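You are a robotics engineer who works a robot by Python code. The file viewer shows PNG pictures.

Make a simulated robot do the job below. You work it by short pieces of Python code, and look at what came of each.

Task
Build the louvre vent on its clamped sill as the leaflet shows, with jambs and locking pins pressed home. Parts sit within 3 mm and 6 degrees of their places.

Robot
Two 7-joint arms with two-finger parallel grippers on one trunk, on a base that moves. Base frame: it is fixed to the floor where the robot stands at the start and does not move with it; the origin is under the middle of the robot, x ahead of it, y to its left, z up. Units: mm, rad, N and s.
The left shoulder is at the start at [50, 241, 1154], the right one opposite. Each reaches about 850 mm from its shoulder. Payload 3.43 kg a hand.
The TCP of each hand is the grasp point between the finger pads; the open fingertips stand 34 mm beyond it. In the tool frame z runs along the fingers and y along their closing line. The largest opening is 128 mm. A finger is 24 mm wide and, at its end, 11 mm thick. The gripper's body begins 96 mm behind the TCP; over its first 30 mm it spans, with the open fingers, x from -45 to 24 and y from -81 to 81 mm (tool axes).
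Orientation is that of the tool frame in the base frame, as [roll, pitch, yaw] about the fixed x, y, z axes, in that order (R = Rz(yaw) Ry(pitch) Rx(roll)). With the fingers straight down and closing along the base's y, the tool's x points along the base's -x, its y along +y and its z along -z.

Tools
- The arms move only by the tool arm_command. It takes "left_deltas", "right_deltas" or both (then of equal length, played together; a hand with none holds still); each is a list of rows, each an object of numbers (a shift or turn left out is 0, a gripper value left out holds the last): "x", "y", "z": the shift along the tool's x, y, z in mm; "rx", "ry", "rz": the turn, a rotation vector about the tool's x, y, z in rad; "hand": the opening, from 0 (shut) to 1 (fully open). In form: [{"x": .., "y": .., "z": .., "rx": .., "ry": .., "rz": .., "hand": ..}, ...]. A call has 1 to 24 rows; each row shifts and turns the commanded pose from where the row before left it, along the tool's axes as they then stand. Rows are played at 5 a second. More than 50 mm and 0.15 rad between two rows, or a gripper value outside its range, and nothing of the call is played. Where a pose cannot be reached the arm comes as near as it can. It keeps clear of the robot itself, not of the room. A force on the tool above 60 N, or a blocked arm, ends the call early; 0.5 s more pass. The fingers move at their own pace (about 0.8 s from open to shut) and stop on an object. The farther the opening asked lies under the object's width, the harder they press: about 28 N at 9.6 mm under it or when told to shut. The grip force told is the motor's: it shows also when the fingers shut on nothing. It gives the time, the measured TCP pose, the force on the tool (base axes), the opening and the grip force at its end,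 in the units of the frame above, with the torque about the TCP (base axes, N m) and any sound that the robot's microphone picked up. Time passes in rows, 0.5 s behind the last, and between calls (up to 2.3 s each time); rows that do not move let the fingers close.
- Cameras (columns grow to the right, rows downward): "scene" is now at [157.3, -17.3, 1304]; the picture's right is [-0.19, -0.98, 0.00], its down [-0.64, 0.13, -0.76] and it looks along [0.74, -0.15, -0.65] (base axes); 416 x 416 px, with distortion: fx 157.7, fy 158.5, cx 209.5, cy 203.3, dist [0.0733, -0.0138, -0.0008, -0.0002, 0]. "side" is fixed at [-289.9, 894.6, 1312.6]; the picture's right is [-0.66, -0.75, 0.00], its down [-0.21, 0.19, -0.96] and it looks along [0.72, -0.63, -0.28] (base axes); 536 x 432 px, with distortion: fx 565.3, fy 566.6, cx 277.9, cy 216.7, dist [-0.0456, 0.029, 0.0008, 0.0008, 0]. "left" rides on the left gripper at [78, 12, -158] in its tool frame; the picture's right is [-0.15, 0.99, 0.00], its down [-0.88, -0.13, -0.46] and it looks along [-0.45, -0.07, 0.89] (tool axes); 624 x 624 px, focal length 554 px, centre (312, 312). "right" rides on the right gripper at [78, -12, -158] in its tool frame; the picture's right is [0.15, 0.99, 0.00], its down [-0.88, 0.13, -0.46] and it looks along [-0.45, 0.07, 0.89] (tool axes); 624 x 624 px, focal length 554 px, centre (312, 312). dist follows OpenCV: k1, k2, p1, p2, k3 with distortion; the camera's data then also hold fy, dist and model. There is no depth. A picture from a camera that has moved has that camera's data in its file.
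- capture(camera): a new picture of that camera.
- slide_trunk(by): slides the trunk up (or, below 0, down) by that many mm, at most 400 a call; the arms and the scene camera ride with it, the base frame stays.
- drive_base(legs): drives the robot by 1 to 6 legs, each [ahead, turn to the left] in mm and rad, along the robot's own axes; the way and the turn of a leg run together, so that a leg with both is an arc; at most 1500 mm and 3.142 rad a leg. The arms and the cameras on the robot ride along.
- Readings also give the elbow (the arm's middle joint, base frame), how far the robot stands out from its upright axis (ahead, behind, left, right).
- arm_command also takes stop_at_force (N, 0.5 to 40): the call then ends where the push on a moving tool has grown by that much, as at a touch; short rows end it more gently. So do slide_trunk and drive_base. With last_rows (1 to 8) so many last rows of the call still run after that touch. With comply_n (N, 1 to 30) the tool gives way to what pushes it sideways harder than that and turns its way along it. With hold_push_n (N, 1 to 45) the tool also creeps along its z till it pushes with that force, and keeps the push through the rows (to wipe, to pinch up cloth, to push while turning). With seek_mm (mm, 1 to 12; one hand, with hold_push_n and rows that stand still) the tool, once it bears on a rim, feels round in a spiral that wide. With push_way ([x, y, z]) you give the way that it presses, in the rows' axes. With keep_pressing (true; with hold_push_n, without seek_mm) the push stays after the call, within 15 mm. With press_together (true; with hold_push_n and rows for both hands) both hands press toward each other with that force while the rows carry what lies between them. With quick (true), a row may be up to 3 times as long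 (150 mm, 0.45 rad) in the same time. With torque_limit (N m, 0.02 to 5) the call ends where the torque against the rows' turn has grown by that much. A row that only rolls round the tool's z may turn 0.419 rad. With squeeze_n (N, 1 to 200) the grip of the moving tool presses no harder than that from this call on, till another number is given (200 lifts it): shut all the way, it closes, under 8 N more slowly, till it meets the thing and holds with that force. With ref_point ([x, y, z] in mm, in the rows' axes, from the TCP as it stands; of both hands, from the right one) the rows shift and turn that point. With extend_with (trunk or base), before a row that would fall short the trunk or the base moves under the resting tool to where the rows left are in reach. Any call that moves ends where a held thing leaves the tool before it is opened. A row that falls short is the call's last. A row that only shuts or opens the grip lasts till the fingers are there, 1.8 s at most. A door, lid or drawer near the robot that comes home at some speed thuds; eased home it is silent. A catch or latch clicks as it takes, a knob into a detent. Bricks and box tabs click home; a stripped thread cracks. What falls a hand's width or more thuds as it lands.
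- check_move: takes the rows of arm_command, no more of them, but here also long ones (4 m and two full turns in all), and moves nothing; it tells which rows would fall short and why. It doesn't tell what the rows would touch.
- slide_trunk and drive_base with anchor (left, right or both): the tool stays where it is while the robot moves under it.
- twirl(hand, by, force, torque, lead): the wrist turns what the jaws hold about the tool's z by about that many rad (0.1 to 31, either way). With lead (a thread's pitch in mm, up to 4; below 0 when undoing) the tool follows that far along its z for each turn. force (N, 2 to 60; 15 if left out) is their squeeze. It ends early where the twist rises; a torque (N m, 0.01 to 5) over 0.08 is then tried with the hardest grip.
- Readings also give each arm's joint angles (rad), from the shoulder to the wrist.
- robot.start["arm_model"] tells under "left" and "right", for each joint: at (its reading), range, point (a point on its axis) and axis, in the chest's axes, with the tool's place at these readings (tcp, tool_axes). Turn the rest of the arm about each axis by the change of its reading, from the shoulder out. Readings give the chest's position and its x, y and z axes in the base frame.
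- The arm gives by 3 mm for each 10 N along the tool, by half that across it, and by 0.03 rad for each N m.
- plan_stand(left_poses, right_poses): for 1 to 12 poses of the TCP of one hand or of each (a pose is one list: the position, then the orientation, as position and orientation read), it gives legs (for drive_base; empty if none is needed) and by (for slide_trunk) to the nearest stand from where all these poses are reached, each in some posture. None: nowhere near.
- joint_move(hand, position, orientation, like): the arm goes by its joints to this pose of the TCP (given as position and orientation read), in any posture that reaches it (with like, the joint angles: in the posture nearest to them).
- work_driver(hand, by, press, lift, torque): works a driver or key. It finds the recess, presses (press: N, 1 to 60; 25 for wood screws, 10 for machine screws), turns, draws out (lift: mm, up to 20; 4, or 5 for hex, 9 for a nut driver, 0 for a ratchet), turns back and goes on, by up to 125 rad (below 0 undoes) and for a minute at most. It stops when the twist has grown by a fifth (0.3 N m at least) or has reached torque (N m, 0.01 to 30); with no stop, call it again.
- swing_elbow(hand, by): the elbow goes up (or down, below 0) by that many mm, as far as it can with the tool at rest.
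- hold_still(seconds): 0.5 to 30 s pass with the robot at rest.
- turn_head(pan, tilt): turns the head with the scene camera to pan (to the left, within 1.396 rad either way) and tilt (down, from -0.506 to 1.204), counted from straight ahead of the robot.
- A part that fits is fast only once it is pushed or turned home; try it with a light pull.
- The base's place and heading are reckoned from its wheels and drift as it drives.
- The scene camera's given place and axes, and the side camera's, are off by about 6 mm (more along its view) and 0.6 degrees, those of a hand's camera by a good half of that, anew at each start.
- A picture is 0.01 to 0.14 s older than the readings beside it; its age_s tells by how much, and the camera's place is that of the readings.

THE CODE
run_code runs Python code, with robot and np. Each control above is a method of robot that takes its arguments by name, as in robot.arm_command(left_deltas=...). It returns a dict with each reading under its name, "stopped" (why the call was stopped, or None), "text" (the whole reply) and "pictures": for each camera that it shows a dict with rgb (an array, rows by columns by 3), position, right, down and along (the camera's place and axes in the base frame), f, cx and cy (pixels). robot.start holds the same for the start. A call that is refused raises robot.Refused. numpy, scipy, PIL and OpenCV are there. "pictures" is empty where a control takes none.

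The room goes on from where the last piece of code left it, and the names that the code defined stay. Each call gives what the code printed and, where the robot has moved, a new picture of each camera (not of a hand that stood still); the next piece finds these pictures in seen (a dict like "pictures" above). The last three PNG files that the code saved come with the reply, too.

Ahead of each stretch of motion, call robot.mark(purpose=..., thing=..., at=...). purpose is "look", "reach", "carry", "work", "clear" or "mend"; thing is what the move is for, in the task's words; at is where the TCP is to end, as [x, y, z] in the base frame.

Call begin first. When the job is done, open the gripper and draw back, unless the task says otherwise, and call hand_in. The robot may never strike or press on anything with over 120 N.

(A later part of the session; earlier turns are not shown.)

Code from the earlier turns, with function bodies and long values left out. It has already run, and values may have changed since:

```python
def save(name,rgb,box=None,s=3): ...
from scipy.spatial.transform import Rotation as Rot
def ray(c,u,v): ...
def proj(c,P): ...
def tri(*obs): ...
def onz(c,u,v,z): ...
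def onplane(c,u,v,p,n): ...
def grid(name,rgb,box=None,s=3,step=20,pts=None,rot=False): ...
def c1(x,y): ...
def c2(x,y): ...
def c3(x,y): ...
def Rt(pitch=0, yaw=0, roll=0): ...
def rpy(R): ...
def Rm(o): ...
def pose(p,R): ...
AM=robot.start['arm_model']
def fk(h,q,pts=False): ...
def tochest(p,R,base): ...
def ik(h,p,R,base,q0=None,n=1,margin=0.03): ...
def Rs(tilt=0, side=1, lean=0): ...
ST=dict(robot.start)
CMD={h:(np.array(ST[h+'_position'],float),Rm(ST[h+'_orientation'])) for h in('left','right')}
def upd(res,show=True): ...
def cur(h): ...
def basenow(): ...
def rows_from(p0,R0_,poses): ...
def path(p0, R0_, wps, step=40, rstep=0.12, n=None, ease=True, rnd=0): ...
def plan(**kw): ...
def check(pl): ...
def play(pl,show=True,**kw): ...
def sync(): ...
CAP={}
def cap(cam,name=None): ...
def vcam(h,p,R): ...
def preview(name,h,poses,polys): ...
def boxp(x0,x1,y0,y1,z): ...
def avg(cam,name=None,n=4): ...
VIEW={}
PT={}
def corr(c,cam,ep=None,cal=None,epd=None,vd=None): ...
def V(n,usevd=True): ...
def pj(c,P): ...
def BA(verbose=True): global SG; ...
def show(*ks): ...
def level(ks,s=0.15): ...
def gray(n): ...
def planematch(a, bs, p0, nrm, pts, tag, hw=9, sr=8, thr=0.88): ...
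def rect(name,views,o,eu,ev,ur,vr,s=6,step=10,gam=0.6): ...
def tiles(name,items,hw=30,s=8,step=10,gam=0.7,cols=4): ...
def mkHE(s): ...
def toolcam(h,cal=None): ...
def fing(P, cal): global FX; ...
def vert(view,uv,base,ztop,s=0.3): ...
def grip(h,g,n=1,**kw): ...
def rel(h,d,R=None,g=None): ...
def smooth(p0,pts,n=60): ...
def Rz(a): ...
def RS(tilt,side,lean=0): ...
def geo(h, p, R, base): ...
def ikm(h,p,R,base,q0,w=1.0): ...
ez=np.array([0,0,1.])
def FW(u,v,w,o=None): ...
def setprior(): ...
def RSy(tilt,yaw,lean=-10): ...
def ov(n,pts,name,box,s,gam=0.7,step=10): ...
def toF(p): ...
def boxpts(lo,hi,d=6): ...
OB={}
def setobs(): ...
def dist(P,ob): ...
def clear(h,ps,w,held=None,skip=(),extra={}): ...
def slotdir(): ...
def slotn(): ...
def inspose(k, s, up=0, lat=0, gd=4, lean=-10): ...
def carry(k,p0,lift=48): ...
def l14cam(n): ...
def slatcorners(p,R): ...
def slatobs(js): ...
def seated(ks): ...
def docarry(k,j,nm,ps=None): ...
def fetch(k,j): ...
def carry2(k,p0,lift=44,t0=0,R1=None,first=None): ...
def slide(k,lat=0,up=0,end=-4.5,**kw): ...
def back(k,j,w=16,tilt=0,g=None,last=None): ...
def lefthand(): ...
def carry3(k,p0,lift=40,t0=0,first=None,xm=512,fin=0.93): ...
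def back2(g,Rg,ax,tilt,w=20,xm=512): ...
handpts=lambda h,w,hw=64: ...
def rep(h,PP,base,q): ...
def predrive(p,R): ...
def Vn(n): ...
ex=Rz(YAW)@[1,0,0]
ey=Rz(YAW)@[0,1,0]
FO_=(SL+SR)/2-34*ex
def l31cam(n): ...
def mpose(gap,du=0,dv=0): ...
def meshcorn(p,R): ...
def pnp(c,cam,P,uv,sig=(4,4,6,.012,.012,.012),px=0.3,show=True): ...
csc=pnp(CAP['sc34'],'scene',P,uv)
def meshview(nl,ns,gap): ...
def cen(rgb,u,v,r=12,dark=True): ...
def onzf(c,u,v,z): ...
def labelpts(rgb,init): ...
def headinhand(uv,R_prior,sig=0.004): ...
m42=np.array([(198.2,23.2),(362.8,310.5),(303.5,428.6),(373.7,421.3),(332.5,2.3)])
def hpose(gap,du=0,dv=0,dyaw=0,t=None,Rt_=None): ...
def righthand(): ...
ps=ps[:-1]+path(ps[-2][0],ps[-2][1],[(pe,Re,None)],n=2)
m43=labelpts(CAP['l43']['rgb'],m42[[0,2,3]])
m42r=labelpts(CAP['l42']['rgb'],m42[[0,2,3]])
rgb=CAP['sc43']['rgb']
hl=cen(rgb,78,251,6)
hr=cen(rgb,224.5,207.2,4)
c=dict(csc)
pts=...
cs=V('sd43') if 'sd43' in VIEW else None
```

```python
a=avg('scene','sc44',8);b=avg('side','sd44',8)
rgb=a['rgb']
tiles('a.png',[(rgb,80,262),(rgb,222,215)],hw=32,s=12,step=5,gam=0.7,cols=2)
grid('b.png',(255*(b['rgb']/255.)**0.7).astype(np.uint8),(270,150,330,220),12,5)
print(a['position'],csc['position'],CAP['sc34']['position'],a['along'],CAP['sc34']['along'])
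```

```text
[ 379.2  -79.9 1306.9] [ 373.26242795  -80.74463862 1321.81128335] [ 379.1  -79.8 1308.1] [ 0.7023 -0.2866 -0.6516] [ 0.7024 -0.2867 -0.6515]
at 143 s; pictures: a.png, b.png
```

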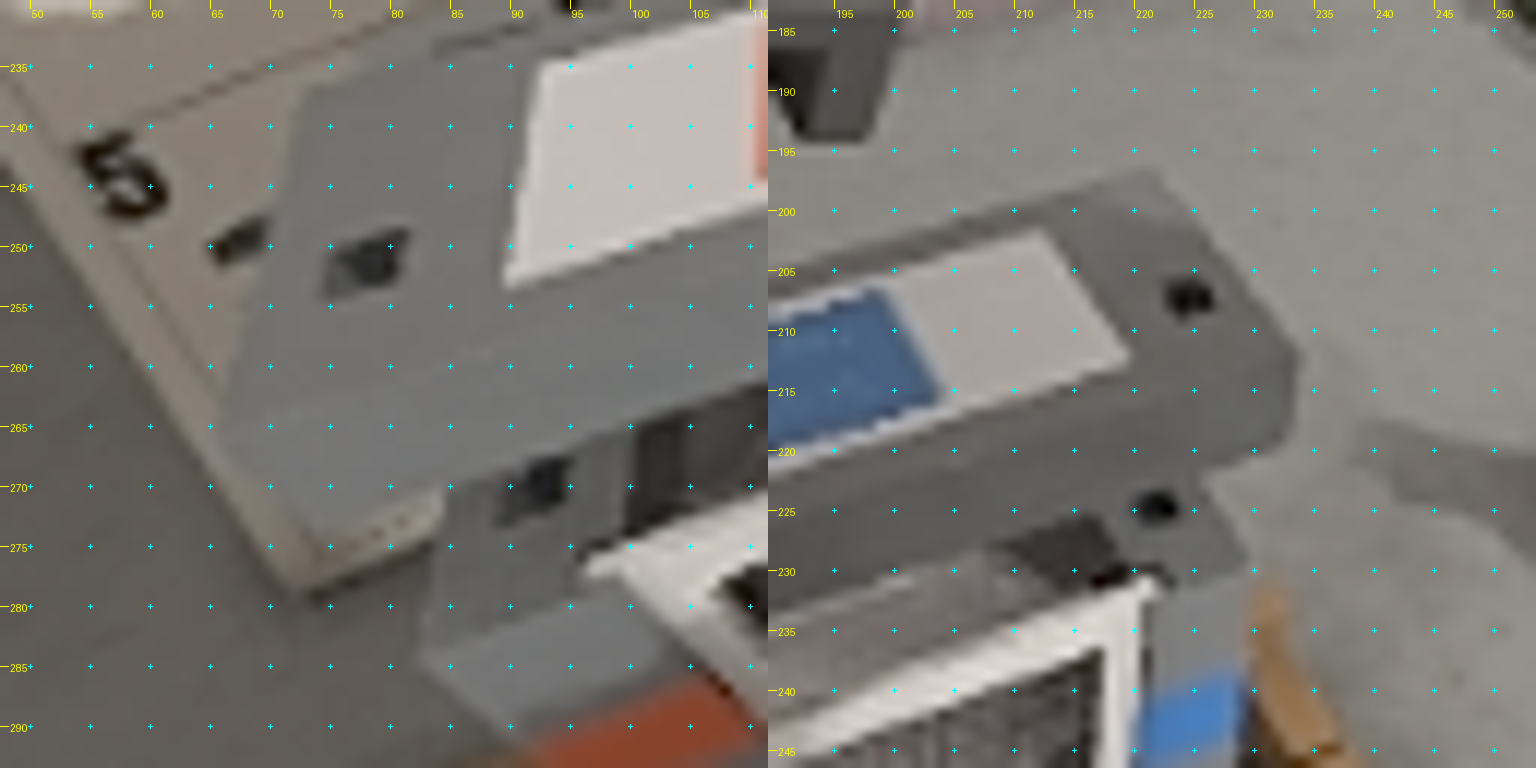

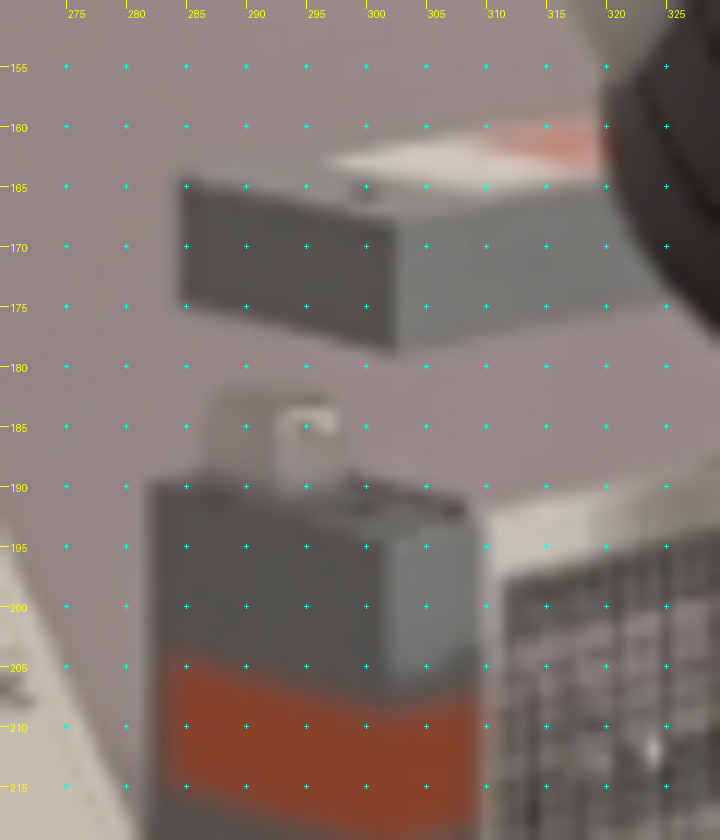

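```python
DU,DV=-1.0,2.6
p1,R1=hpose(23,DU,DV);p2,R2=hpose(-4,DU,DV)
robot.mark(purpose='carry',thing='head',at=hpose(0,DU,DV)[0].tolist())
pl={'left':path(*CMD['left'],[(p1,R1,None)],n=2,ease=False)+path(p1,R1,[(p2,R2,None)],n=7,ease=False)}
res=play(pl,stop_at_force=12)
print(res['text'][:900])
print(p2)
```

```text
t=144.7 stopped=None
 left p=[608.2, -78.0, 1059.7] o=[-179.7, 17.8, -88.4] F=[1.8, -4.3, 6.1] M=[0.09, 0.18, -0.02] w=59.9 gf=27.5
 right p=[541.5, -411.5, 1147.1] o=[179.9, 0.2, 91.3] F=[-0.4, 0.1, 0.8] M=[0.02, -0.01, 0.02] w=24.2 gf=0.2
  | left joints allow a turn about the tool's z of: [3.142, -2.793]
time_s: 144.7
left_position: [608.2, -78.0, 1059.7]
left_orientation: [-3.137, 0.311, -1.542]
left_force: [1.8, -4.3, 6.1]
left_moment: [0.09, 0.18, -0.02]
left_gripper_width: 59.9
left_gripper_force: 27.5
left_joint angles: [2.255, 0.035, -1.958, 1.541, -0.878, 1.623, -0.077]
left_elbow: [563.1, 139.4, 1347.4]
right_position: [541.5, -411.5, 1147.1]
right_orientation: [3.139, 0.004, 1.594]
right_force: [-0.4, 0.1, 0.8]
right_moment: [0.02, -0.01, 0.02]
right_gripper_width: 24.2
right_gripper_force: 0.2
right_joint angles: [2.602, 1.004, -2.128, 1.826, -0.997, 1.789, -1.054]
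right_elbow: [282.9, -548.3, 1305.2]
left joints allow a turn about the tool's z of: [3.142, -2.793]
trunk travel left (down, up): [-329.0, 72.0]
robot x, y, heading: [231.2, -32.6, -0.189]
stands out: [459.0, 280.0, 300.0, 565.0]
chest position: [228.8, -32.8, 1156.9]
chest axes: [[0.9816, -0.1912, 0.0002], [0.1912,
[ 607.44209174  -77.2688807  1055.66112636]
at 145 s; pictures: scene, left, side
```

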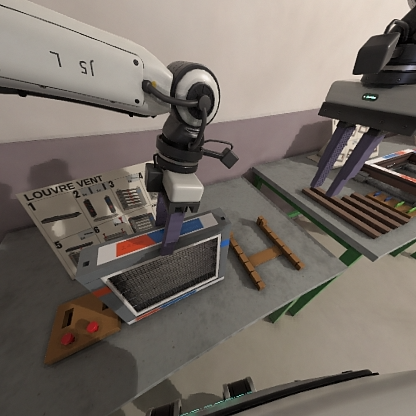

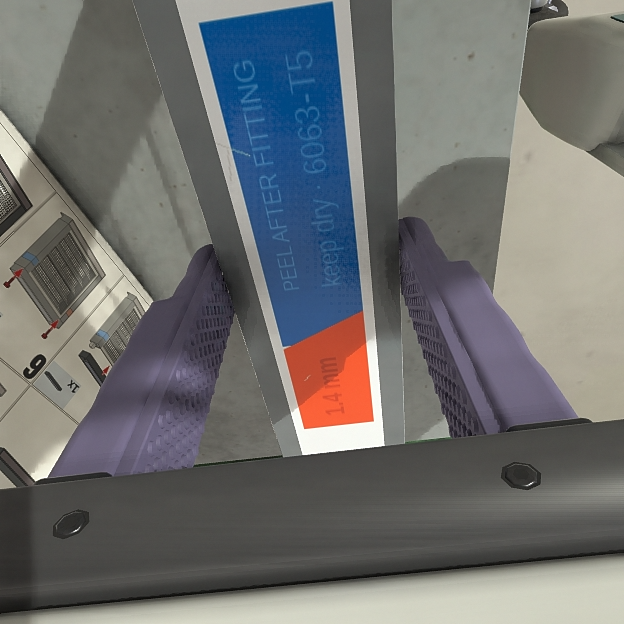

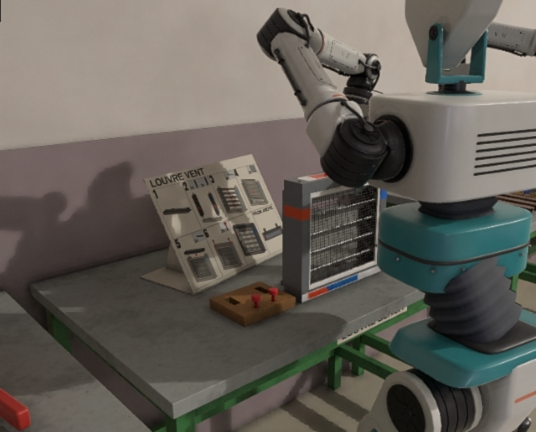

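```python
a=avg('scene','sc45',8);b=avg('side','sd45',8);l=avg('left','l45',2)
rgb=a['rgb']
tiles('a.png',[(rgb,90,272),(rgb,218,222)],hw=32,s=12,step=5,gam=0.7,cols=2)
grid('b.png',(255*(b['rgb']/255.)**0.7).astype(np.uint8),(270,160,390,230),10,5)
```

```text
at 145 s; pictures: a.png, b.png
```

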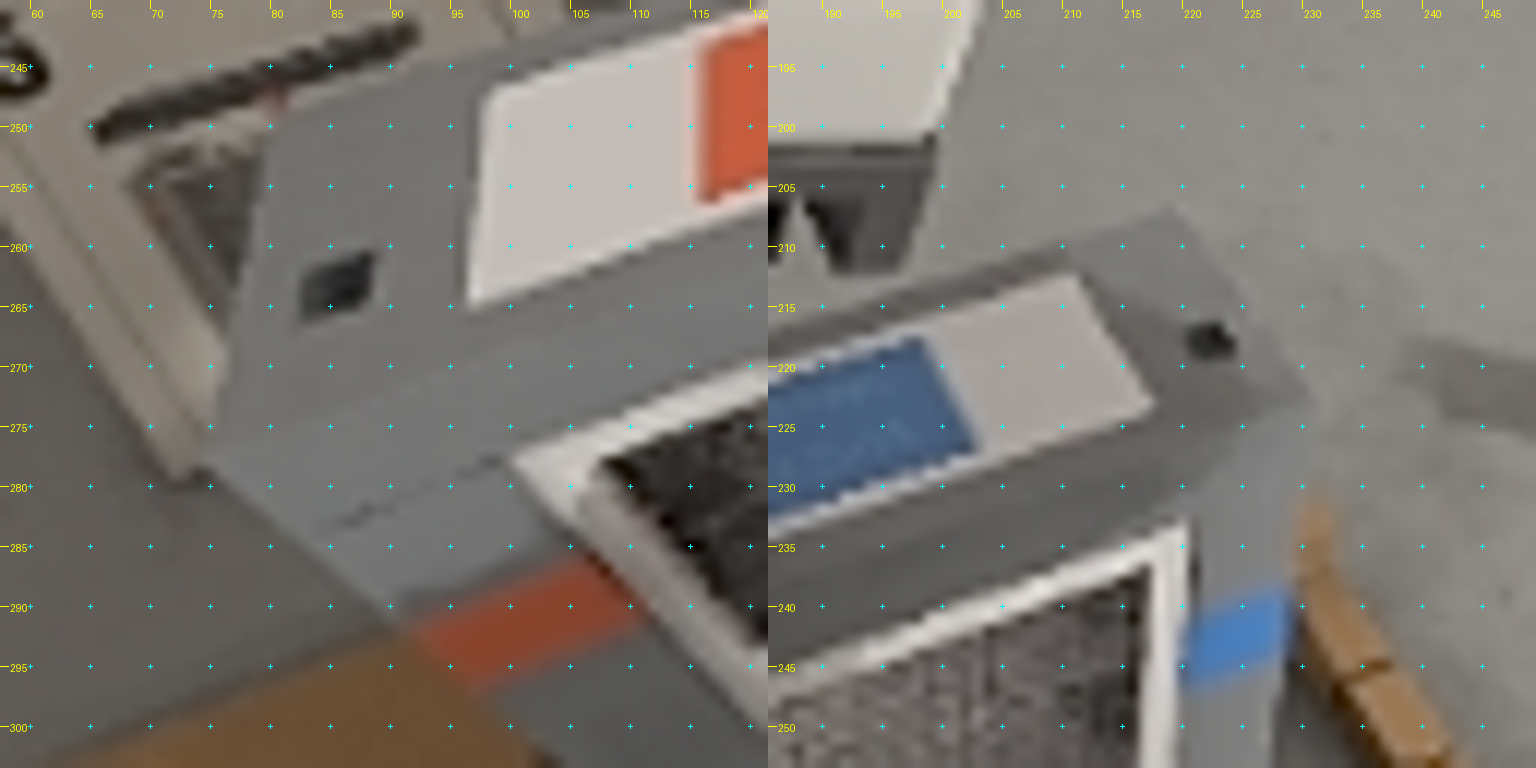

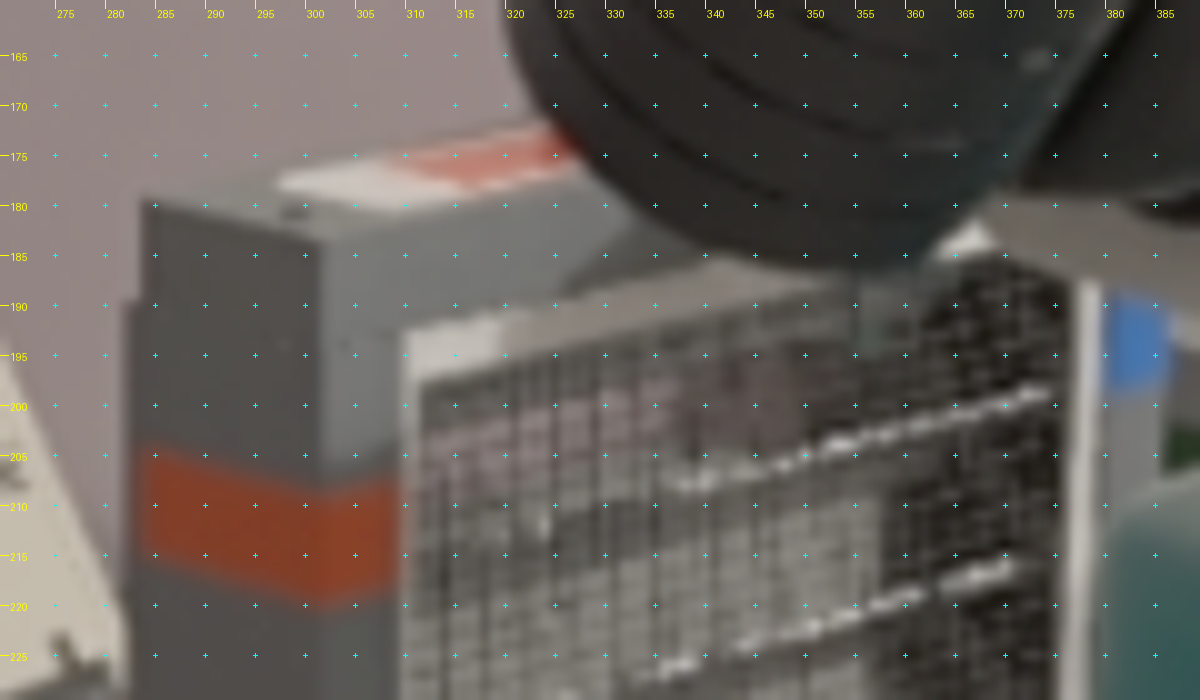

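```python
print([(k,VIEW.get(k)) for k in CAP.keys()])
for k in CAP:
    if k in VIEW:
        try:
            c=V(k);uv=pj(c,np.array([PT['pinR'],PT['pinL']]));d=(PT['pinR']-c['position'])@c['along']
            H,W=c['rgb'].shape[:2]
            if d>0 and (uv>0).all() and (uv[:,0]<W).all() and (uv[:,1]<H).all(): print(k,VIEW[k],uv.round(0).tolist(),round(d),c['position'].round())
        except Exception as e: print(k,'err',e)
```

```text
[('s_left', ('left', 0)), ('s_right', ('right', 0)), ('l1', ('left', 1)), ('r1', ('right', 1)), ('sc1', None), ('sd1', None), ('leaf', ('left', 1)), ('s_scene', None), ('s_side', None), ('l2', ('left', 1)), ('l3', ('left', 1)), ('l4', ('left', 1)), ('l5', ('left', 1)), ('sd5', None), ('sc5', None), ('r5', None), ('l6', None), ('sd6', None), ('sc6', None), ('l7', ('left', 1)), ('l8', ('left', 1)), ('l9', ('left', 1)), ('l10', ('left', 1)), ('r10', ('right', 1)), ('l11', None), ('r11', None), ('sd11', None), ('l12', ('left', 1)), ('l13', ('left', 2)), ('r13', ('right', 2)), ('sd13', None), ('r14', ('right', 2)), ('l14', ('left', 2)), ('r15', None), ('l15', None), ('l16', None), ('r16', None), ('sd16', None), ('sc16', None), ('l17', None), ('l18', None), ('l19', None), ('l20', None), ('l21', None), ('l22', None), ('r23', ('right', 2)), ('l23', None), ('sd23', None), ('sc23', None), ('l24', None), ('l25', None), ('r26', ('right', 2)), ('l26', None), ('l27', None), ('r27', None), ('l28', None), ('l29', None), ('l30', ('left', 2)), ('r30', ('right', 2)), ('l31', ('left', 3)), ('r31', ('right', 3)), ('sc31', None), ('sd31', None), ('r32', ('right', 3)), ('r33', ('right', 3)), ('l33', None), ('l34', None), ('r34', None), ('sc34', None), ('sd34', None), ('l35', None), ('sc35', None), ('l36', None), ('sc36', None), ('l37', None), ('sc37', None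), ('l38', None), ('sc38', None), ('l39', None), ('l40', ('left', 3)), ('r40', ('right', 3)), ('l41', ('left', 3)), ('l42', ('left', 3)), ('l43', ('left', 3)), ('sc43', None), ('sd43', None), ('sc44', None), ('sd44', None), ('sc45', None), ('sd45', None), ('l45', None)]
s_left ('left', 0) [[353.0, 335.0], [409.0, 327.0]] 500 [ 342.  138. 1246.]
l2 ('left', 1) [[335.0, 53.0], [404.0, 41.0]] 403 [ 572.  132. 1255.]
l3 ('left', 1) [[342.0, 59.0], [436.0, 44.0]] 298 [ 574.  130. 1138.]
l4 ('left', 1) [[340.0, 59.0], [434.0, 44.0]] 298 [ 574.  130. 1137.]
l5 ('left', 1) [[445.0, 117.0], [526.0, 105.0]] 348 [ 531.   67. 1176.]
l7 ('left', 1) [[194.0, 70.0], [264.0, 60.0]] 392 [ 574.  230. 1237.]
l8 ('left', 1) [[166.0, 85.0], [256.0, 71.0]] 304 [ 572.  228. 1138.]
l9 ('left', 1) [[165.0, 87.0], [255.0, 73.0]] 306 [ 572.  229. 1140.]
l43 ('left', 3) [[344.0, 263.0], [348.0, 300.0]] 536 [ 601. -203. 1222.]
at 145 s; pictures: none, as the robot has not moved
```

```python
its=[]
for k in('s_left','l3','l5','l8'):
    c=V(k)
    for p in('pinR','pinL'):
        uv=pj(c,np.array([PT[p]]))[0];its.append((c['rgb'],uv[0],uv[1],[uv]))
tiles('a.png',its,hw=36,s=5,step=10,gam=0.8,cols=4)
grid('b.png',(255*(CAP['sd45']['rgb']/255.)**0.7).astype(np.uint8),(205,275,305,330),12,5)
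grid('c.png',(255*(CAP['sc45']['rgb']/255.)**0.7).astype(np.uint8),(40,285,130,370),10,5)
```

```text
at 145 s; pictures: a.png, b.png, c.png
```

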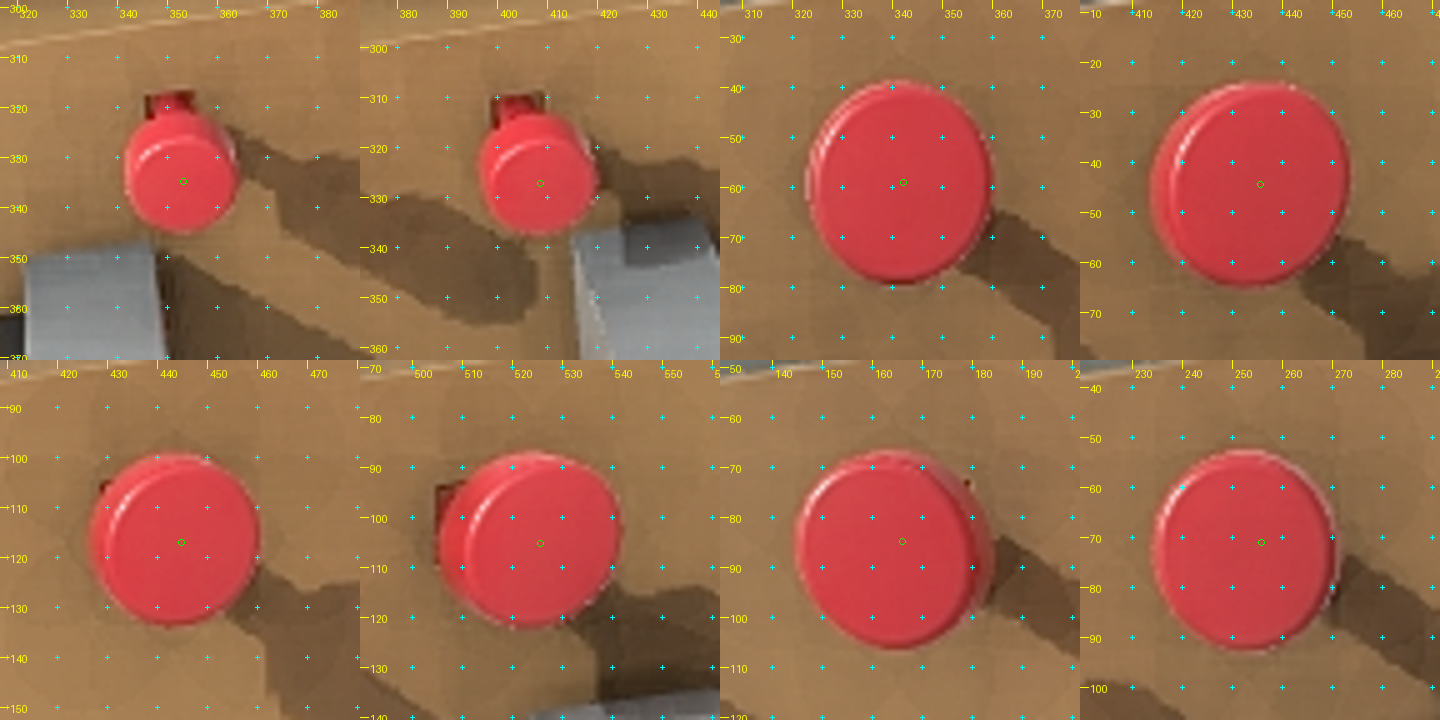

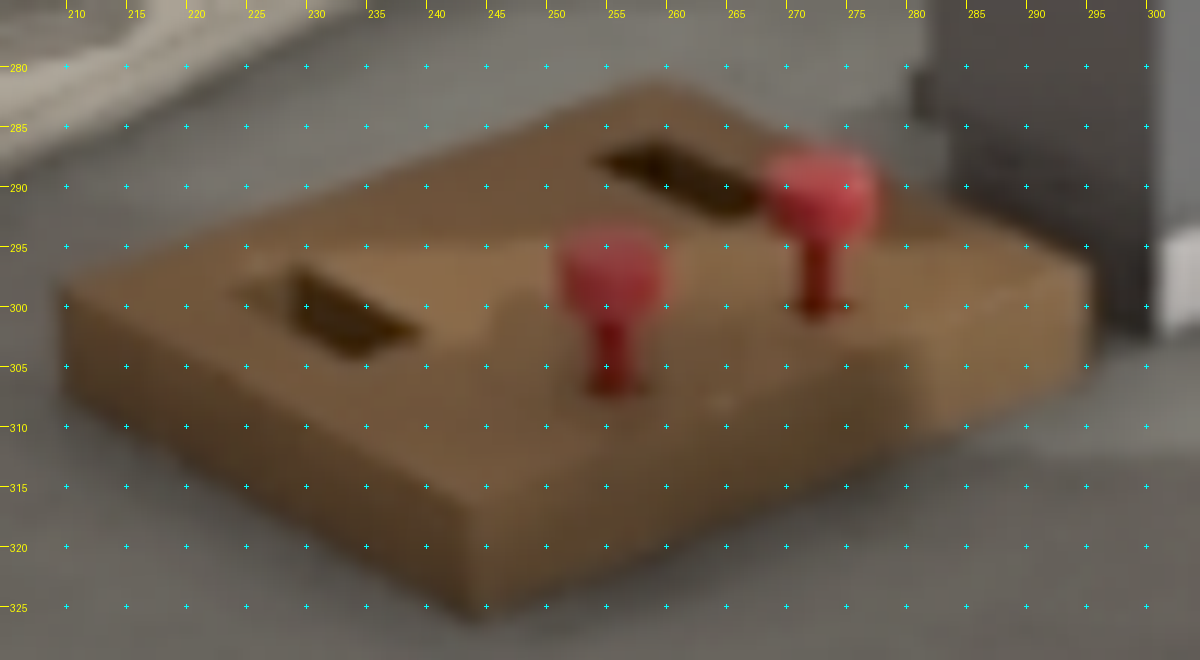

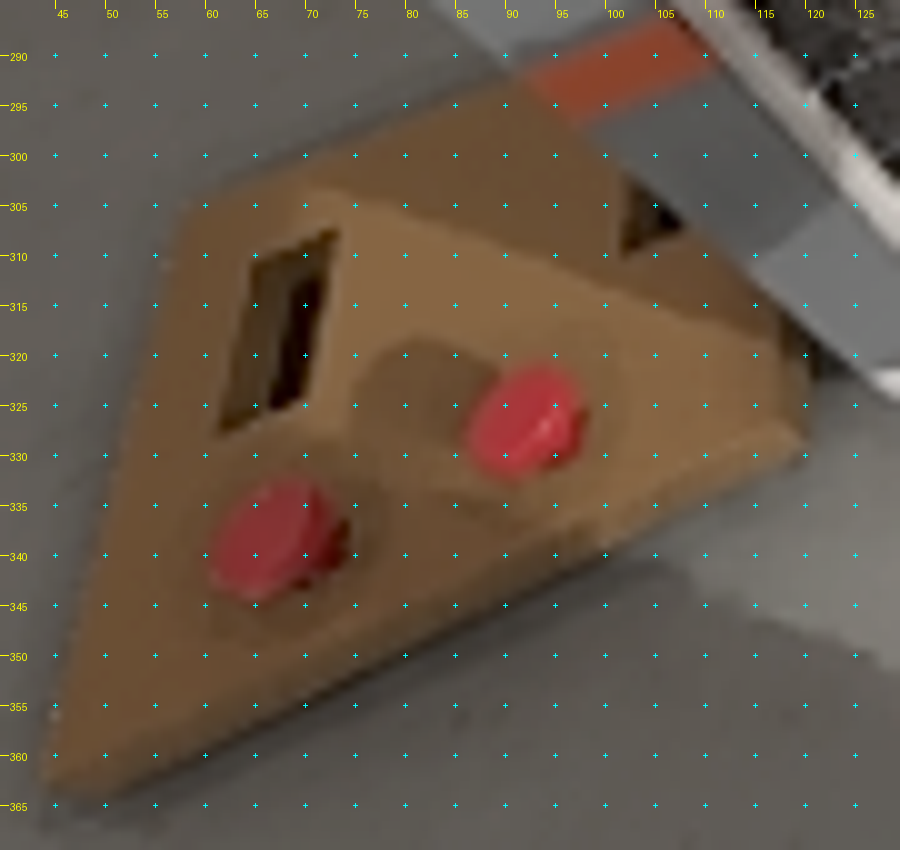

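```python
I3=np.stack([ex,ey,ez],1)
OB['frame']=(FO_,I3,(0,-150,-25),(66,150,258.4))
c=dict(csc);c['rgb']=CAP['sc45']['rgb']
p,R=CMD['left']
cor=lambda lo,hi:np.array([[x,y,z] for x in(lo[0],hi[0]) for y in(lo[1],hi[1]) for z in(lo[2],hi[2])],float)
pts=np.vstack([cor((50,-16,-195),(108,40,-140)),cor((-45,-81,-126),(24,81,-96))])@R.T+p
ov(c,pts,'a.png',(130,50,260,260),5)
grid('b.png',CAP['sc45']['rgb'],(290,0,416,210),5,10)
H=handpts('left',44)
for pin in('pinR','pinL'):
  print(pin)
  for yaw in(-90,-60,0,30,50,55,60,65,70,80,90):
    row=[]
    for pit in(0,-5,-10,-15,-20):
        R=Rt(pit,yaw);p=PT[pin]+[0,0,-9]-R[:,2]*34
        row.append(round(dist(H@R.T+p,OB['frame'])))
    print(yaw,row)
```

```text
pinR
-90 [21, 0, -17, -31, -33]
-60 [5, -9, -24, -33, -33]
0 [5, 5, 5, 5, 5]
30 [-5, 2, 9, 15, 22]
50 [-2, 9, 17, 18, 28]
55 [0, 11, 11, 14, 27]
60 [3, 5, 5, 11, 26]
65 [0, -1, -1, 10, 26]
70 [-5, -6, -6, 9, 25]
80 [-16, -17, -7, 9, 26]
90 [-32, -22, -6, 11, 28]
pinL
-90 [71, 50, 27, 4, -13]
-60 [53, 36, 17, -2, -18]
0 [55, 55, 55, 55, 55]
30 [45, 52, 59, 66, 72]
50 [48, 51, 56, 66, 78]
55 [41, 43, 52, 63, 77]
60 [31, 37, 48, 62, 76]
65 [22, 32, 45, 60, 76]
70 [15, 29, 44, 59, 76]
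80 [11, 27, 43, 59, 76]
90 [12, 28, 44, 61, 78]
at 145 s; pictures: a.png, b.png
```

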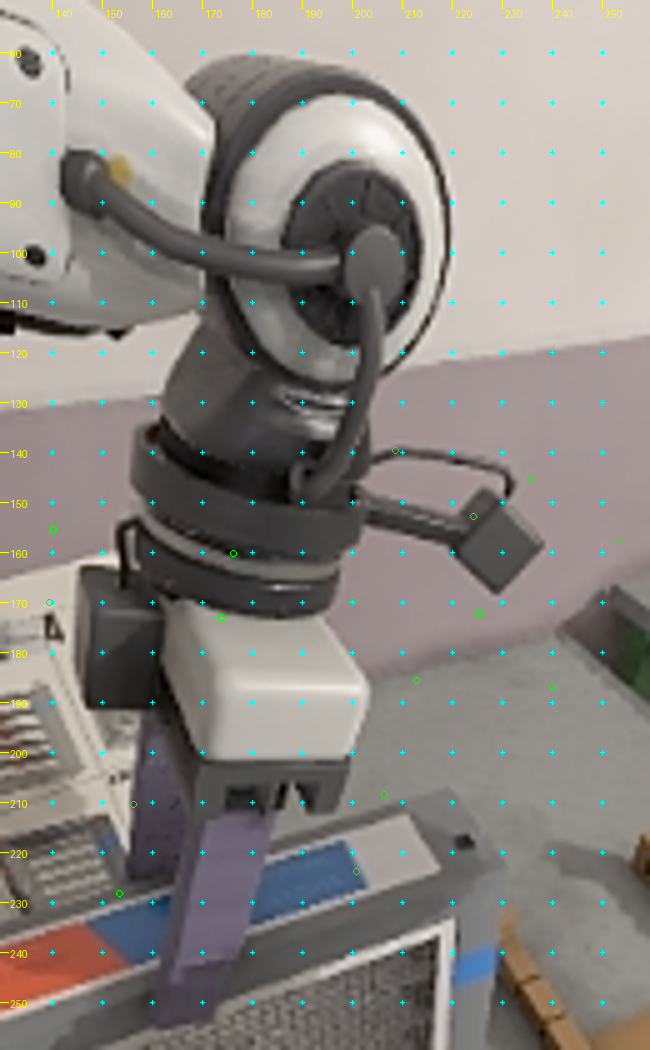

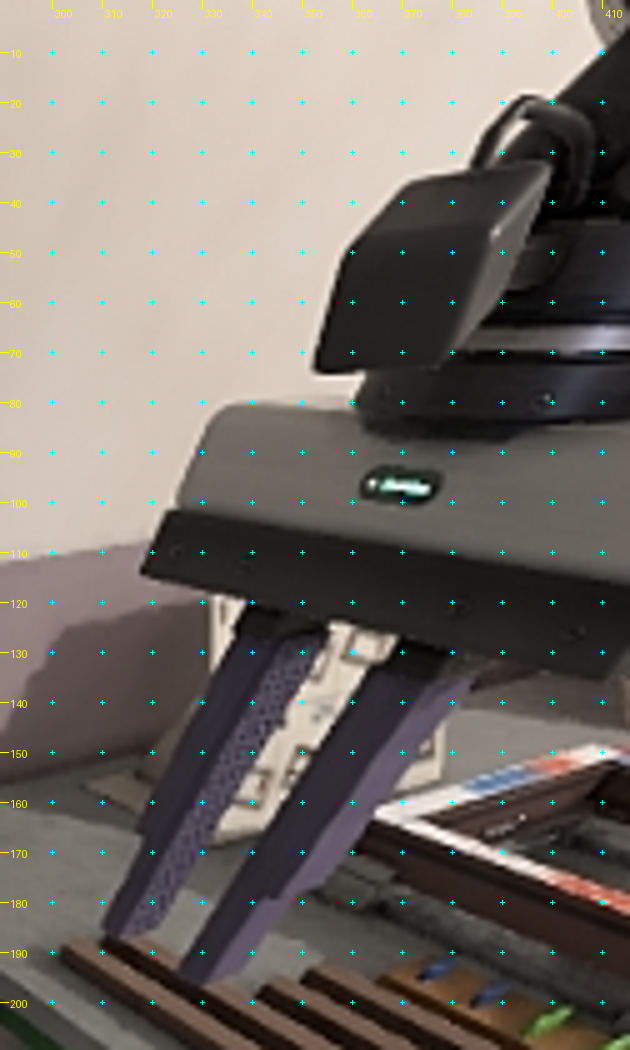

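```python
print(np.array(AM['left']['range']).round(2).tolist())
print({k:v for k,v in ST.items() if 'left' in k or 'chest' in k or 'robot' in k})
```

```text
[[-1.15, 2.97], [-0.4, 2.57], [-2.57, 2.57], [0.03, 2.51], [-2.86, 2.86], [-2.01, 2.01], [-3.0, 3.0]]
{'left_position': [608.2, -78.0, 1059.7], 'left_orientation': [-3.137, 0.311, -1.542], 'left_force': [1.8, -4.3, 6.1], 'left_moment': [0.09, 0.18, -0.02], 'left_gripper_width': 59.9, 'left_gripper_force': 27.5, 'left_joint angles': [2.255, 0.035, -1.958, 1.541, -0.878, 1.623, -0.077], 'left_elbow': [563.1, 139.4, 1347.4], 'trunk travel left (down, up)': [-329.0, 72.0], 'robot x, y, heading': [231.2, -32.6, -0.189], 'chest position': [228.8, -32.8, 1156.9], 'chest axes': [[0.9816, -0.1912, 0.0002], [0.1912, 0.9816, 0.0004], [-0.0003, -0.0004, 1.0]], "left joints allow a turn about the tool's z of": [3.142, -2.793], 'left_mean force': [0.13, -0.15, 0.23]}
at 145 s; pictures: none, as the robot has not moved
```

```python
base=(228.8,-32.8,-0.1924,1156.9);q0=np.array(ST['left_joint angles'])
HL=FW(21.9,137.9,258.4);HR=FW(21.9,-137.9,258.4)
for pit,yaw in((0,-60),(0,-70),(0,-90),(-15,45),(-20,45),(-20,90),(0,0),(0,-30)):
    R=Rt(pit,yaw);out=[]
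    for nm,p in(('pinR',PT['pinR']+[0,0,-9]),('pinL',PT['pinL']+[0,0,-9]),('upR',PT['pinR']+[0,0,300]),('HL',HL+[0,0,3]),('HR',HR+[0,0,3]),('HRup',HR+[0,0,70])):
        q=q0.copy();q[6]+=np.radians(91-yaw)
        e,q,m=ikm('left',p-R[:,2]*34,R,base,q)
        out.append('%s %.2f(%d) e%.0f j7=%.2f'%(nm,m.min(),m.argmin()+1,e,q[6]))
    print(pit,yaw,out)
```

```text
0 -60 ['pinR -0.58(3) e0 j7=2.47', 'pinL -0.26(7) e0 j7=3.26', 'upR -0.25(7) e0 j7=3.25', 'HL -0.28(7) e0 j7=3.28', 'HR -0.23(7) e0 j7=3.23', 'HRup -0.23(7) e0 j7=3.23']
0 -70 ['pinR -0.25(7) e0 j7=3.25', 'pinL -0.06(7) e0 j7=3.06', 'upR -0.09(7) e0 j7=3.09', 'HL -0.18(7) e0 j7=3.18', 'HR -0.11(7) e0 j7=3.11', 'HRup -0.09(7) e0 j7=3.09']
0 -90 ['pinR 0.09(7) e0 j7=2.91', 'pinL 0.19(4) e0 j7=2.80', 'upR 0.23(7) e0 j7=2.77', 'HL 0.10(7) e0 j7=2.90', 'HR 0.14(7) e0 j7=2.86', 'HRup 0.16(2) e0 j7=2.81']
-15 45 ['pinR 0.38(4) e0 j7=-1.30', 'pinL 0.39(4) e0 j7=-1.46', 'upR 0.25(6) e0 j7=-1.27', 'HL 0.52(4) e0 j7=-1.16', 'HR 0.43(2) e0 j7=-0.93', 'HRup 0.38(2) e0 j7=-1.05']
-20 45 ['pinR 0.45(4) e0 j7=-1.42', 'pinL 0.47(4) e0 j7=-1.57', 'upR 0.25(6) e0 j7=-1.31', 'HL 0.54(6) e0 j7=-1.22', 'HR 0.48(2) e0 j7=-0.95', 'HRup 0.43(2) e0 j7=-1.07']
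-20 90 ['pinR 0.23(4) e0 j7=-0.56', 'pinL 0.26(4) e0 j7=-0.79', 'upR 0.33(6) e0 j7=-0.44', 'HL 0.31(4) e0 j7=-0.30', 'HR 0.59(2) e0 j7=0.05', 'HRup 0.57(2) e0 j7=-0.01']
0 0 ['pinR -0.62(3) e0 j7=2.55', 'pinL -1.38(7) e0 j7=4.38', 'upR -0.60(3) e0 j7=3.29', 'HL -0.44(3) e0 j7=3.35', 'HR -0.96(7) e0 j7=3.96', 'HRup -1.03(7) e0 j7=4.03']
0 -30 ['pinR -0.82(7) e0 j7=3.82', 'pinL -0.78(7) e1 j7=3.79', 'upR -0.69(7) e0 j7=3.69', 'HL -0.28(3) e0 j7=3.14', 'HR -0.58(7) e0 j7=3.58', 'HRup -0.63(7) e0 j7=3.63']
at 145 s; pictures: none, as the robot has not moved
```

```python
for pit,yaw in((0,-50),(0,-60),(5,-50),(0,-45),(0,0),(-10,50),(-12,50),(-15,50)):
    R=Rt(pit,yaw);out=[]
    for nm,p in(('pinR',PT['pinR']+[0,0,-9]),('pinL',PT['pinL']+[0,0,-9]),('upR',PT['pinR']+[0,0,300]),('HL',HL+[0,0,3]),('HR',HR+[0,0,3]),('HRup',HR+[0,0,70])):
        q=q0.copy();q[6]-=np.radians(91-yaw)
        e,q,m=ikm('left',p-R[:,2]*34,R,base,q)
        out.append('%s %.2f(%d) e%.0f j7=%.2f'%(nm,m.min(),m.argmin()+1,e,q[6]))
    print(pit,yaw,out)
```

```text
0 -50 ['pinR 0.21(4) e0 j7=-2.59', 'pinL 0.19(4) e0 j7=-2.76', 'upR 0.19(6) e0 j7=-2.74', 'HL 0.41(7) e0 j7=-2.59', 'HR 0.27(2) e0 j7=-2.51', 'HRup 0.23(2) e0 j7=-2.60']
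0 -60 ['pinR 0.21(4) e0 j7=-2.76', 'pinL 0.07(7) e0 j7=-2.94', 'upR 0.11(7) e0 j7=-2.90', 'HL 0.28(7) e0 j7=-2.73', 'HR 0.28(2) e0 j7=-2.65', 'HRup 0.24(2) e0 j7=-2.74']
5 -50 ['pinR 0.15(4) e0 j7=-2.60', 'pinL 0.14(4) e0 j7=-2.80', 'upR 0.22(6) e0 j7=-2.73', 'HL 0.36(4) e0 j7=-2.56', 'HR 0.34(2) e0 j7=-2.43', 'HRup 0.31(2) e0 j7=-2.53']
0 -45 ['pinR 0.21(4) e0 j7=-2.50', 'pinL 0.19(4) e0 j7=-2.68', 'upR 0.20(6) e0 j7=-2.66', 'HL 0.43(4) e0 j7=-2.53', 'HR 0.26(2) e0 j7=-2.44', 'HRup 0.23(2) e0 j7=-2.53']
0 0 ['pinR 0.21(4) e0 j7=-1.72', 'pinL 0.19(4) e0 j7=-1.89', 'upR 0.24(6) e0 j7=-1.90', 'HL 0.43(4) e0 j7=-1.76', 'HR 0.26(2) e0 j7=-1.66', 'HRup 0.21(2) e0 j7=-1.80']
-10 50 ['pinR 0.31(4) e0 j7=-1.09', 'pinL 0.31(4) e0 j7=-1.26', 'upR 0.25(6) e0 j7=-1.13', 'HL 0.48(4) e0 j7=-1.01', 'HR 0.39(2) e0 j7=-0.81', 'HRup 0.34(2) e0 j7=-0.94']
-12 50 ['pinR 0.33(4) e0 j7=-1.14', 'pinL 0.34(4) e0 j7=-1.31', 'upR 0.25(6) e0 j7=-1.15', 'HL 0.49(4) e0 j7=-1.04', 'HR 0.42(2) e0 j7=-0.81', 'HRup 0.36(2) e0 j7=-0.94']
-15 50 ['pinR 0.37(4) e0 j7=-1.21', 'pinL 0.38(4) e0 j7=-1.38', 'upR 0.26(6) e0 j7=-1.18', 'HL 0.50(4) e0 j7=-1.07', 'HR 0.45(2) e0 j7=-0.82', 'HRup 0.40(2) e0 j7=-0.94']
at 145 s; pictures: none, as the robot has not moved
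```

```python
def flow(p0,R0_,ctrl,R1,n,g=None,r0=0.0,r1=1.0,gs=0.0):
    # position along a spline at even speed (eased), the turn spread over the fraction r0..r1 of the way
    S=np.vstack([p0,smooth(p0,ctrl,400)]);L=np.r_[0,np.cumsum(np.linalg.norm(np.diff(S,axis=0),axis=1))]
    w=np.ones(n);w[0]=w[-1]=0.5;f=np.cumsum(w)/w.sum();rv=Rot.from_matrix(R0_.T@R1).as_rotvec();out=[]
    for x in f:
        p=np.array([np.interp(x*L[-1],L,S[:,i]) for i in range(3)]);k=np.clip((x-r0)/(r1-r0),0,1)
        out.append((p,R0_@Rot.from_rotvec(k*rv).as_matrix(),g if x>=gs else None))
    return out
def steps(h,ps):
    P=[CMD[h]]+[(a,b) for a,b,_ in ps]
    print('max step',max(np.linalg.norm(P[i+1][0]-P[i][0]) for i in range(len(ps))).round(1),max(Rot.from_matrix(P[i][1].T@P[i+1][1]).magnitude() for i in range(len(ps))).round(3),len(ps))
p0,R0l=CMD['left']
RP1=Rt(0,-45)
hov=PT['pinL']+[0,0,34+40]
ps=flow(p0,R0l,[p0+[0,-3,55],p0+[0,0,62],p0+[-5,120,62],[hov[0],hov[1]+5,1125],[hov[0],hov[1],1020],hov],RP1,23,g=46/128,r0=0.07,r1=0.9,gs=0.25)
steps('left',ps)
clear('left',ps[1:],84,skip=('orange','blue'))
print([ (p.round().tolist(),round(rpy(R)[2])) for p,R,g in ps])
check({'left':ps})
```

```text
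Traceback (most recent call last):
  File "code104", line 16, in <module>
    steps('left',ps)
    ~~~~~^^^^^^^^^^^
  File "code104", line 11, in steps
    print('max step',max(np.linalg.norm(P[i+1][0]-P[i][0]) for i in range(len(ps))).round(1),max(Rot.from_matrix(P[i][1].T@P[i+1][1]).magnitude() for i in range(len(ps))).round(3),len(ps))
                                                                                             ^^^^^^^^^^^^^^^^^^^^^^^^^^^^^^^^^^^^^^^^^^^^^^^^^^^^^^^^^^^^^^^^^^^^^^^^^^^^^^^^^^^
AttributeError: 'float' object has no attribute 'round'
at 145 s; pictures: none, as the robot has not moved
```

```python
def steps(h,ps):
    P=[CMD[h]]+[(a,b) for a,b,_ in ps]
    print('max step %.1f %.3f n=%d'%(max(np.linalg.norm(P[i+1][0]-P[i][0]) for i in range(len(ps))),max(Rot.from_matrix(P[i][1].T@P[i+1][1]).magnitude() for i in range(len(ps))),len(ps)))
steps('left',ps)
H=handpts('left',84)
print([round(dist(H@R.T+p,OB['frame'])) for p,R,g in ps])
clear('left',ps,84,skip=('orange','blue','frame'))
print([ (p.round().tolist(),round(rpy(R)[2])) for p,R,g in ps])
check({'left':ps})
```

```text
max step 24.0 0.131 n=23
[5, 12, 32, 35, 35, 34, 34, 34, 34, 34, 33, 34, 45, 57, 56, 56, 58, 58, 45, 43, 44, 44, 44]
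{'wood': ('hand 39@22', 'held 999@0')}
[([607.0, -78.0, 1068.0], -2), ([607.0, -78.0, 1092.0], -2), ([607.0, -71.0, 1113.0], -2), ([606.0, -47.0, 1117.0], -2), ([605.0, -23.0, 1117.0], -2), ([604.0, 1.0, 1118.0], -2), ([603.0, 24.0, 1118.0], -2), ([601.0, 48.0, 1119.0], -2), ([600.0, 72.0, 1119.0], -2), ([598.0, 96.0, 1119.0], -3), ([596.0, 120.0, 1118.0], -3), ([594.0, 143.0, 1113.0], -3), ([593.0, 165.0, 1104.0], -3), ([591.0, 181.0, 1086.0], -3), ([591.0, 189.0, 1064.0], 3), ([590.0, 192.0, 1040.0], 3), ([590.0, 194.0, 1016.0], 3), ([590.0, 195.0, 992.0], 3), ([590.0, 195.0, 968.0], 3), ([590.0, 195.0, 944.0], 2), ([590.0, 195.0, 920.0], 2), ([590.0, 195.0, 896.0], 2), ([590.0, 195.0, 884.0], 2)]
every row is in reach
at 145 s; pictures: scene, side
```

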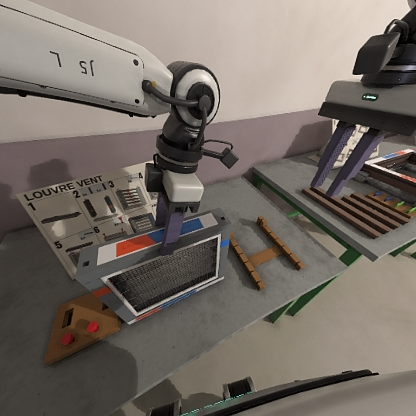

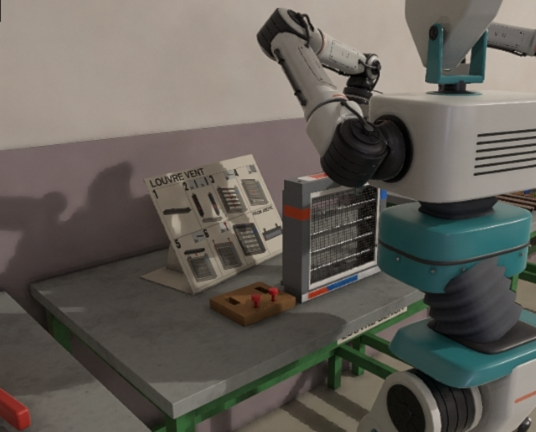

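```python
robot.mark(purpose='clear',thing='head',at=ps[2][0].tolist())
pa=(p0+[0,0,2.5],R0l,84/128)
res=play({'left':[pa,(pa[0],pa[1],84/128),(pa[0],pa[1],84/128)]},show=True)
assert res['stopped'] is None and res['left_gripper_width']>76, res['left_gripper_width']
robot.mark(purpose='reach',thing='locking pin',at=(PT['pinL']+[0,0,25]).tolist())
res=play({'left':ps})
c=avg('left','l46',3);VIEW['l46']=('left',3)
ov(Vn('l46'),[PT['pinL'],PT['pinR']],'a.png',(0,0,624,624),1.6,gam=0.9,step=40)
```

```text
t=145.5 stopped=None
 left p=[607.7, -76.1, 1057.7] o=[-179.8, 17.9, -88.5] F=[0.7, 1.2, 0.0] M=[0.0, 0.0, 0.0] w=84.0 gf=0.1
 right p=[541.8, -410.8, 1147.0] o=[179.9, 0.2, 91.3] F=[-0.6, -0.3, 0.2] M=[0.02, -0.01, 0.02] w=24.2 gf=0.0
  | left joints allow a turn about the tool's z of: [3.142, -2.793]
t=150.4 stopped=None
 left p=[589.1, 196.4, 882.8] o=[180.0, 0.1, 134.8] F=[-0.3, 0.5, 0.8] M=[-0.01, 0.0, -0.01] w=46.1 gf=0.0
 right p=[541.8, -411.1, 1147.1] o=[179.9, 0.2, 91.3] F=[0.7, 0.8, 0.0] M=[-0.01, 0.04, -0.01] w=24.2 gf=0.0
  | left joints allow a turn about the tool's z of: [0.175, -5.585]
at 150 s; pictures: scene, left, side, a.png
```

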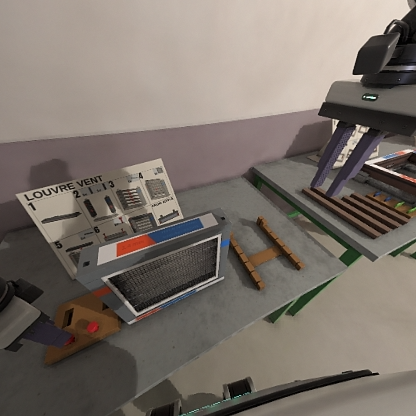

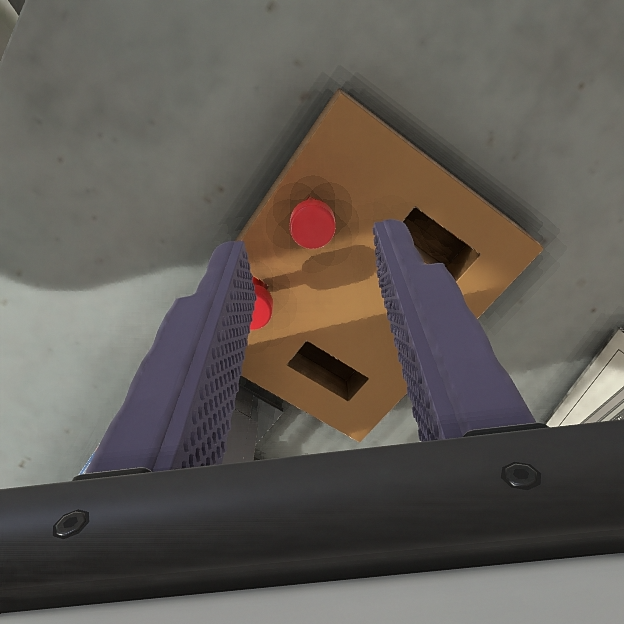

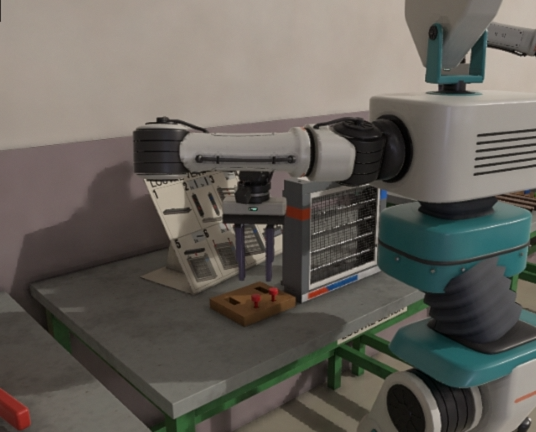

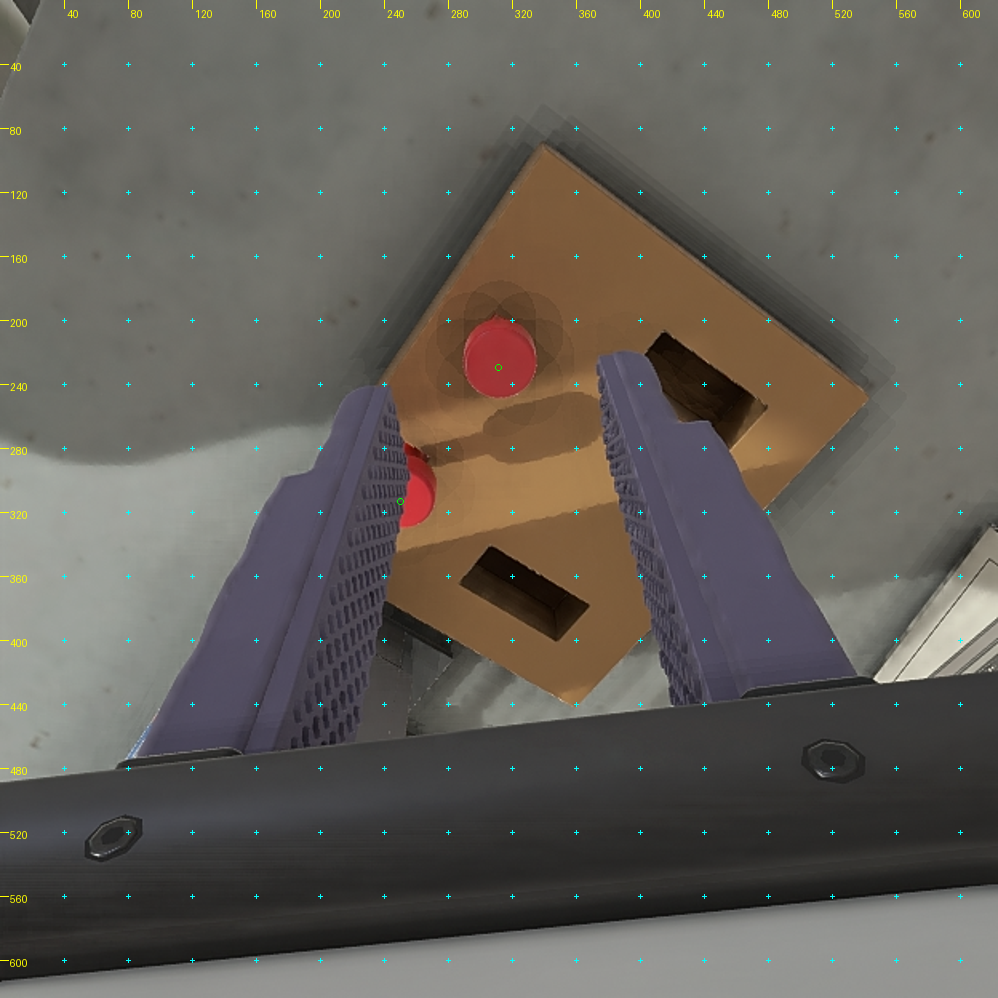

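```python
print(ST['left_joint angles'],ST['left_elbow'],ST['chest position'])
c=Vn('l46')
def redfit(rgb,box):
    a=rgb.astype(float);x0,y0,x1,y1=box;w=a[y0:y1,x0:x1]
    m=(w[...,0]-w[...,1]*1.0)/(w[...,0]+1)
    return m
b=avg('side','sd46',8)
ang=np.linspace(0,2*np.pi,16,endpoint=False);circ=np.c_[10*np.cos(ang),10*np.sin(ang),0*ang]
pts=np.vstack([PT['pinL']+circ,PT['pinL']+circ-[0,0,12]])
ov(c,pts,'a.png',(270,180,350,260),10,gam=0.7,step=10)
grid('b.png',(255*(b['rgb']/255.)**0.7).astype(np.uint8),(225,255,295,315),14,5)
```

```text
[1.791, 1.326, -1.969, 2.363, -1.667, 1.403, -2.702] [470.9, 469.0, 1169.6] [229.6, -33.5, 1157.3]
at 150 s; pictures: a.png, b.png
```

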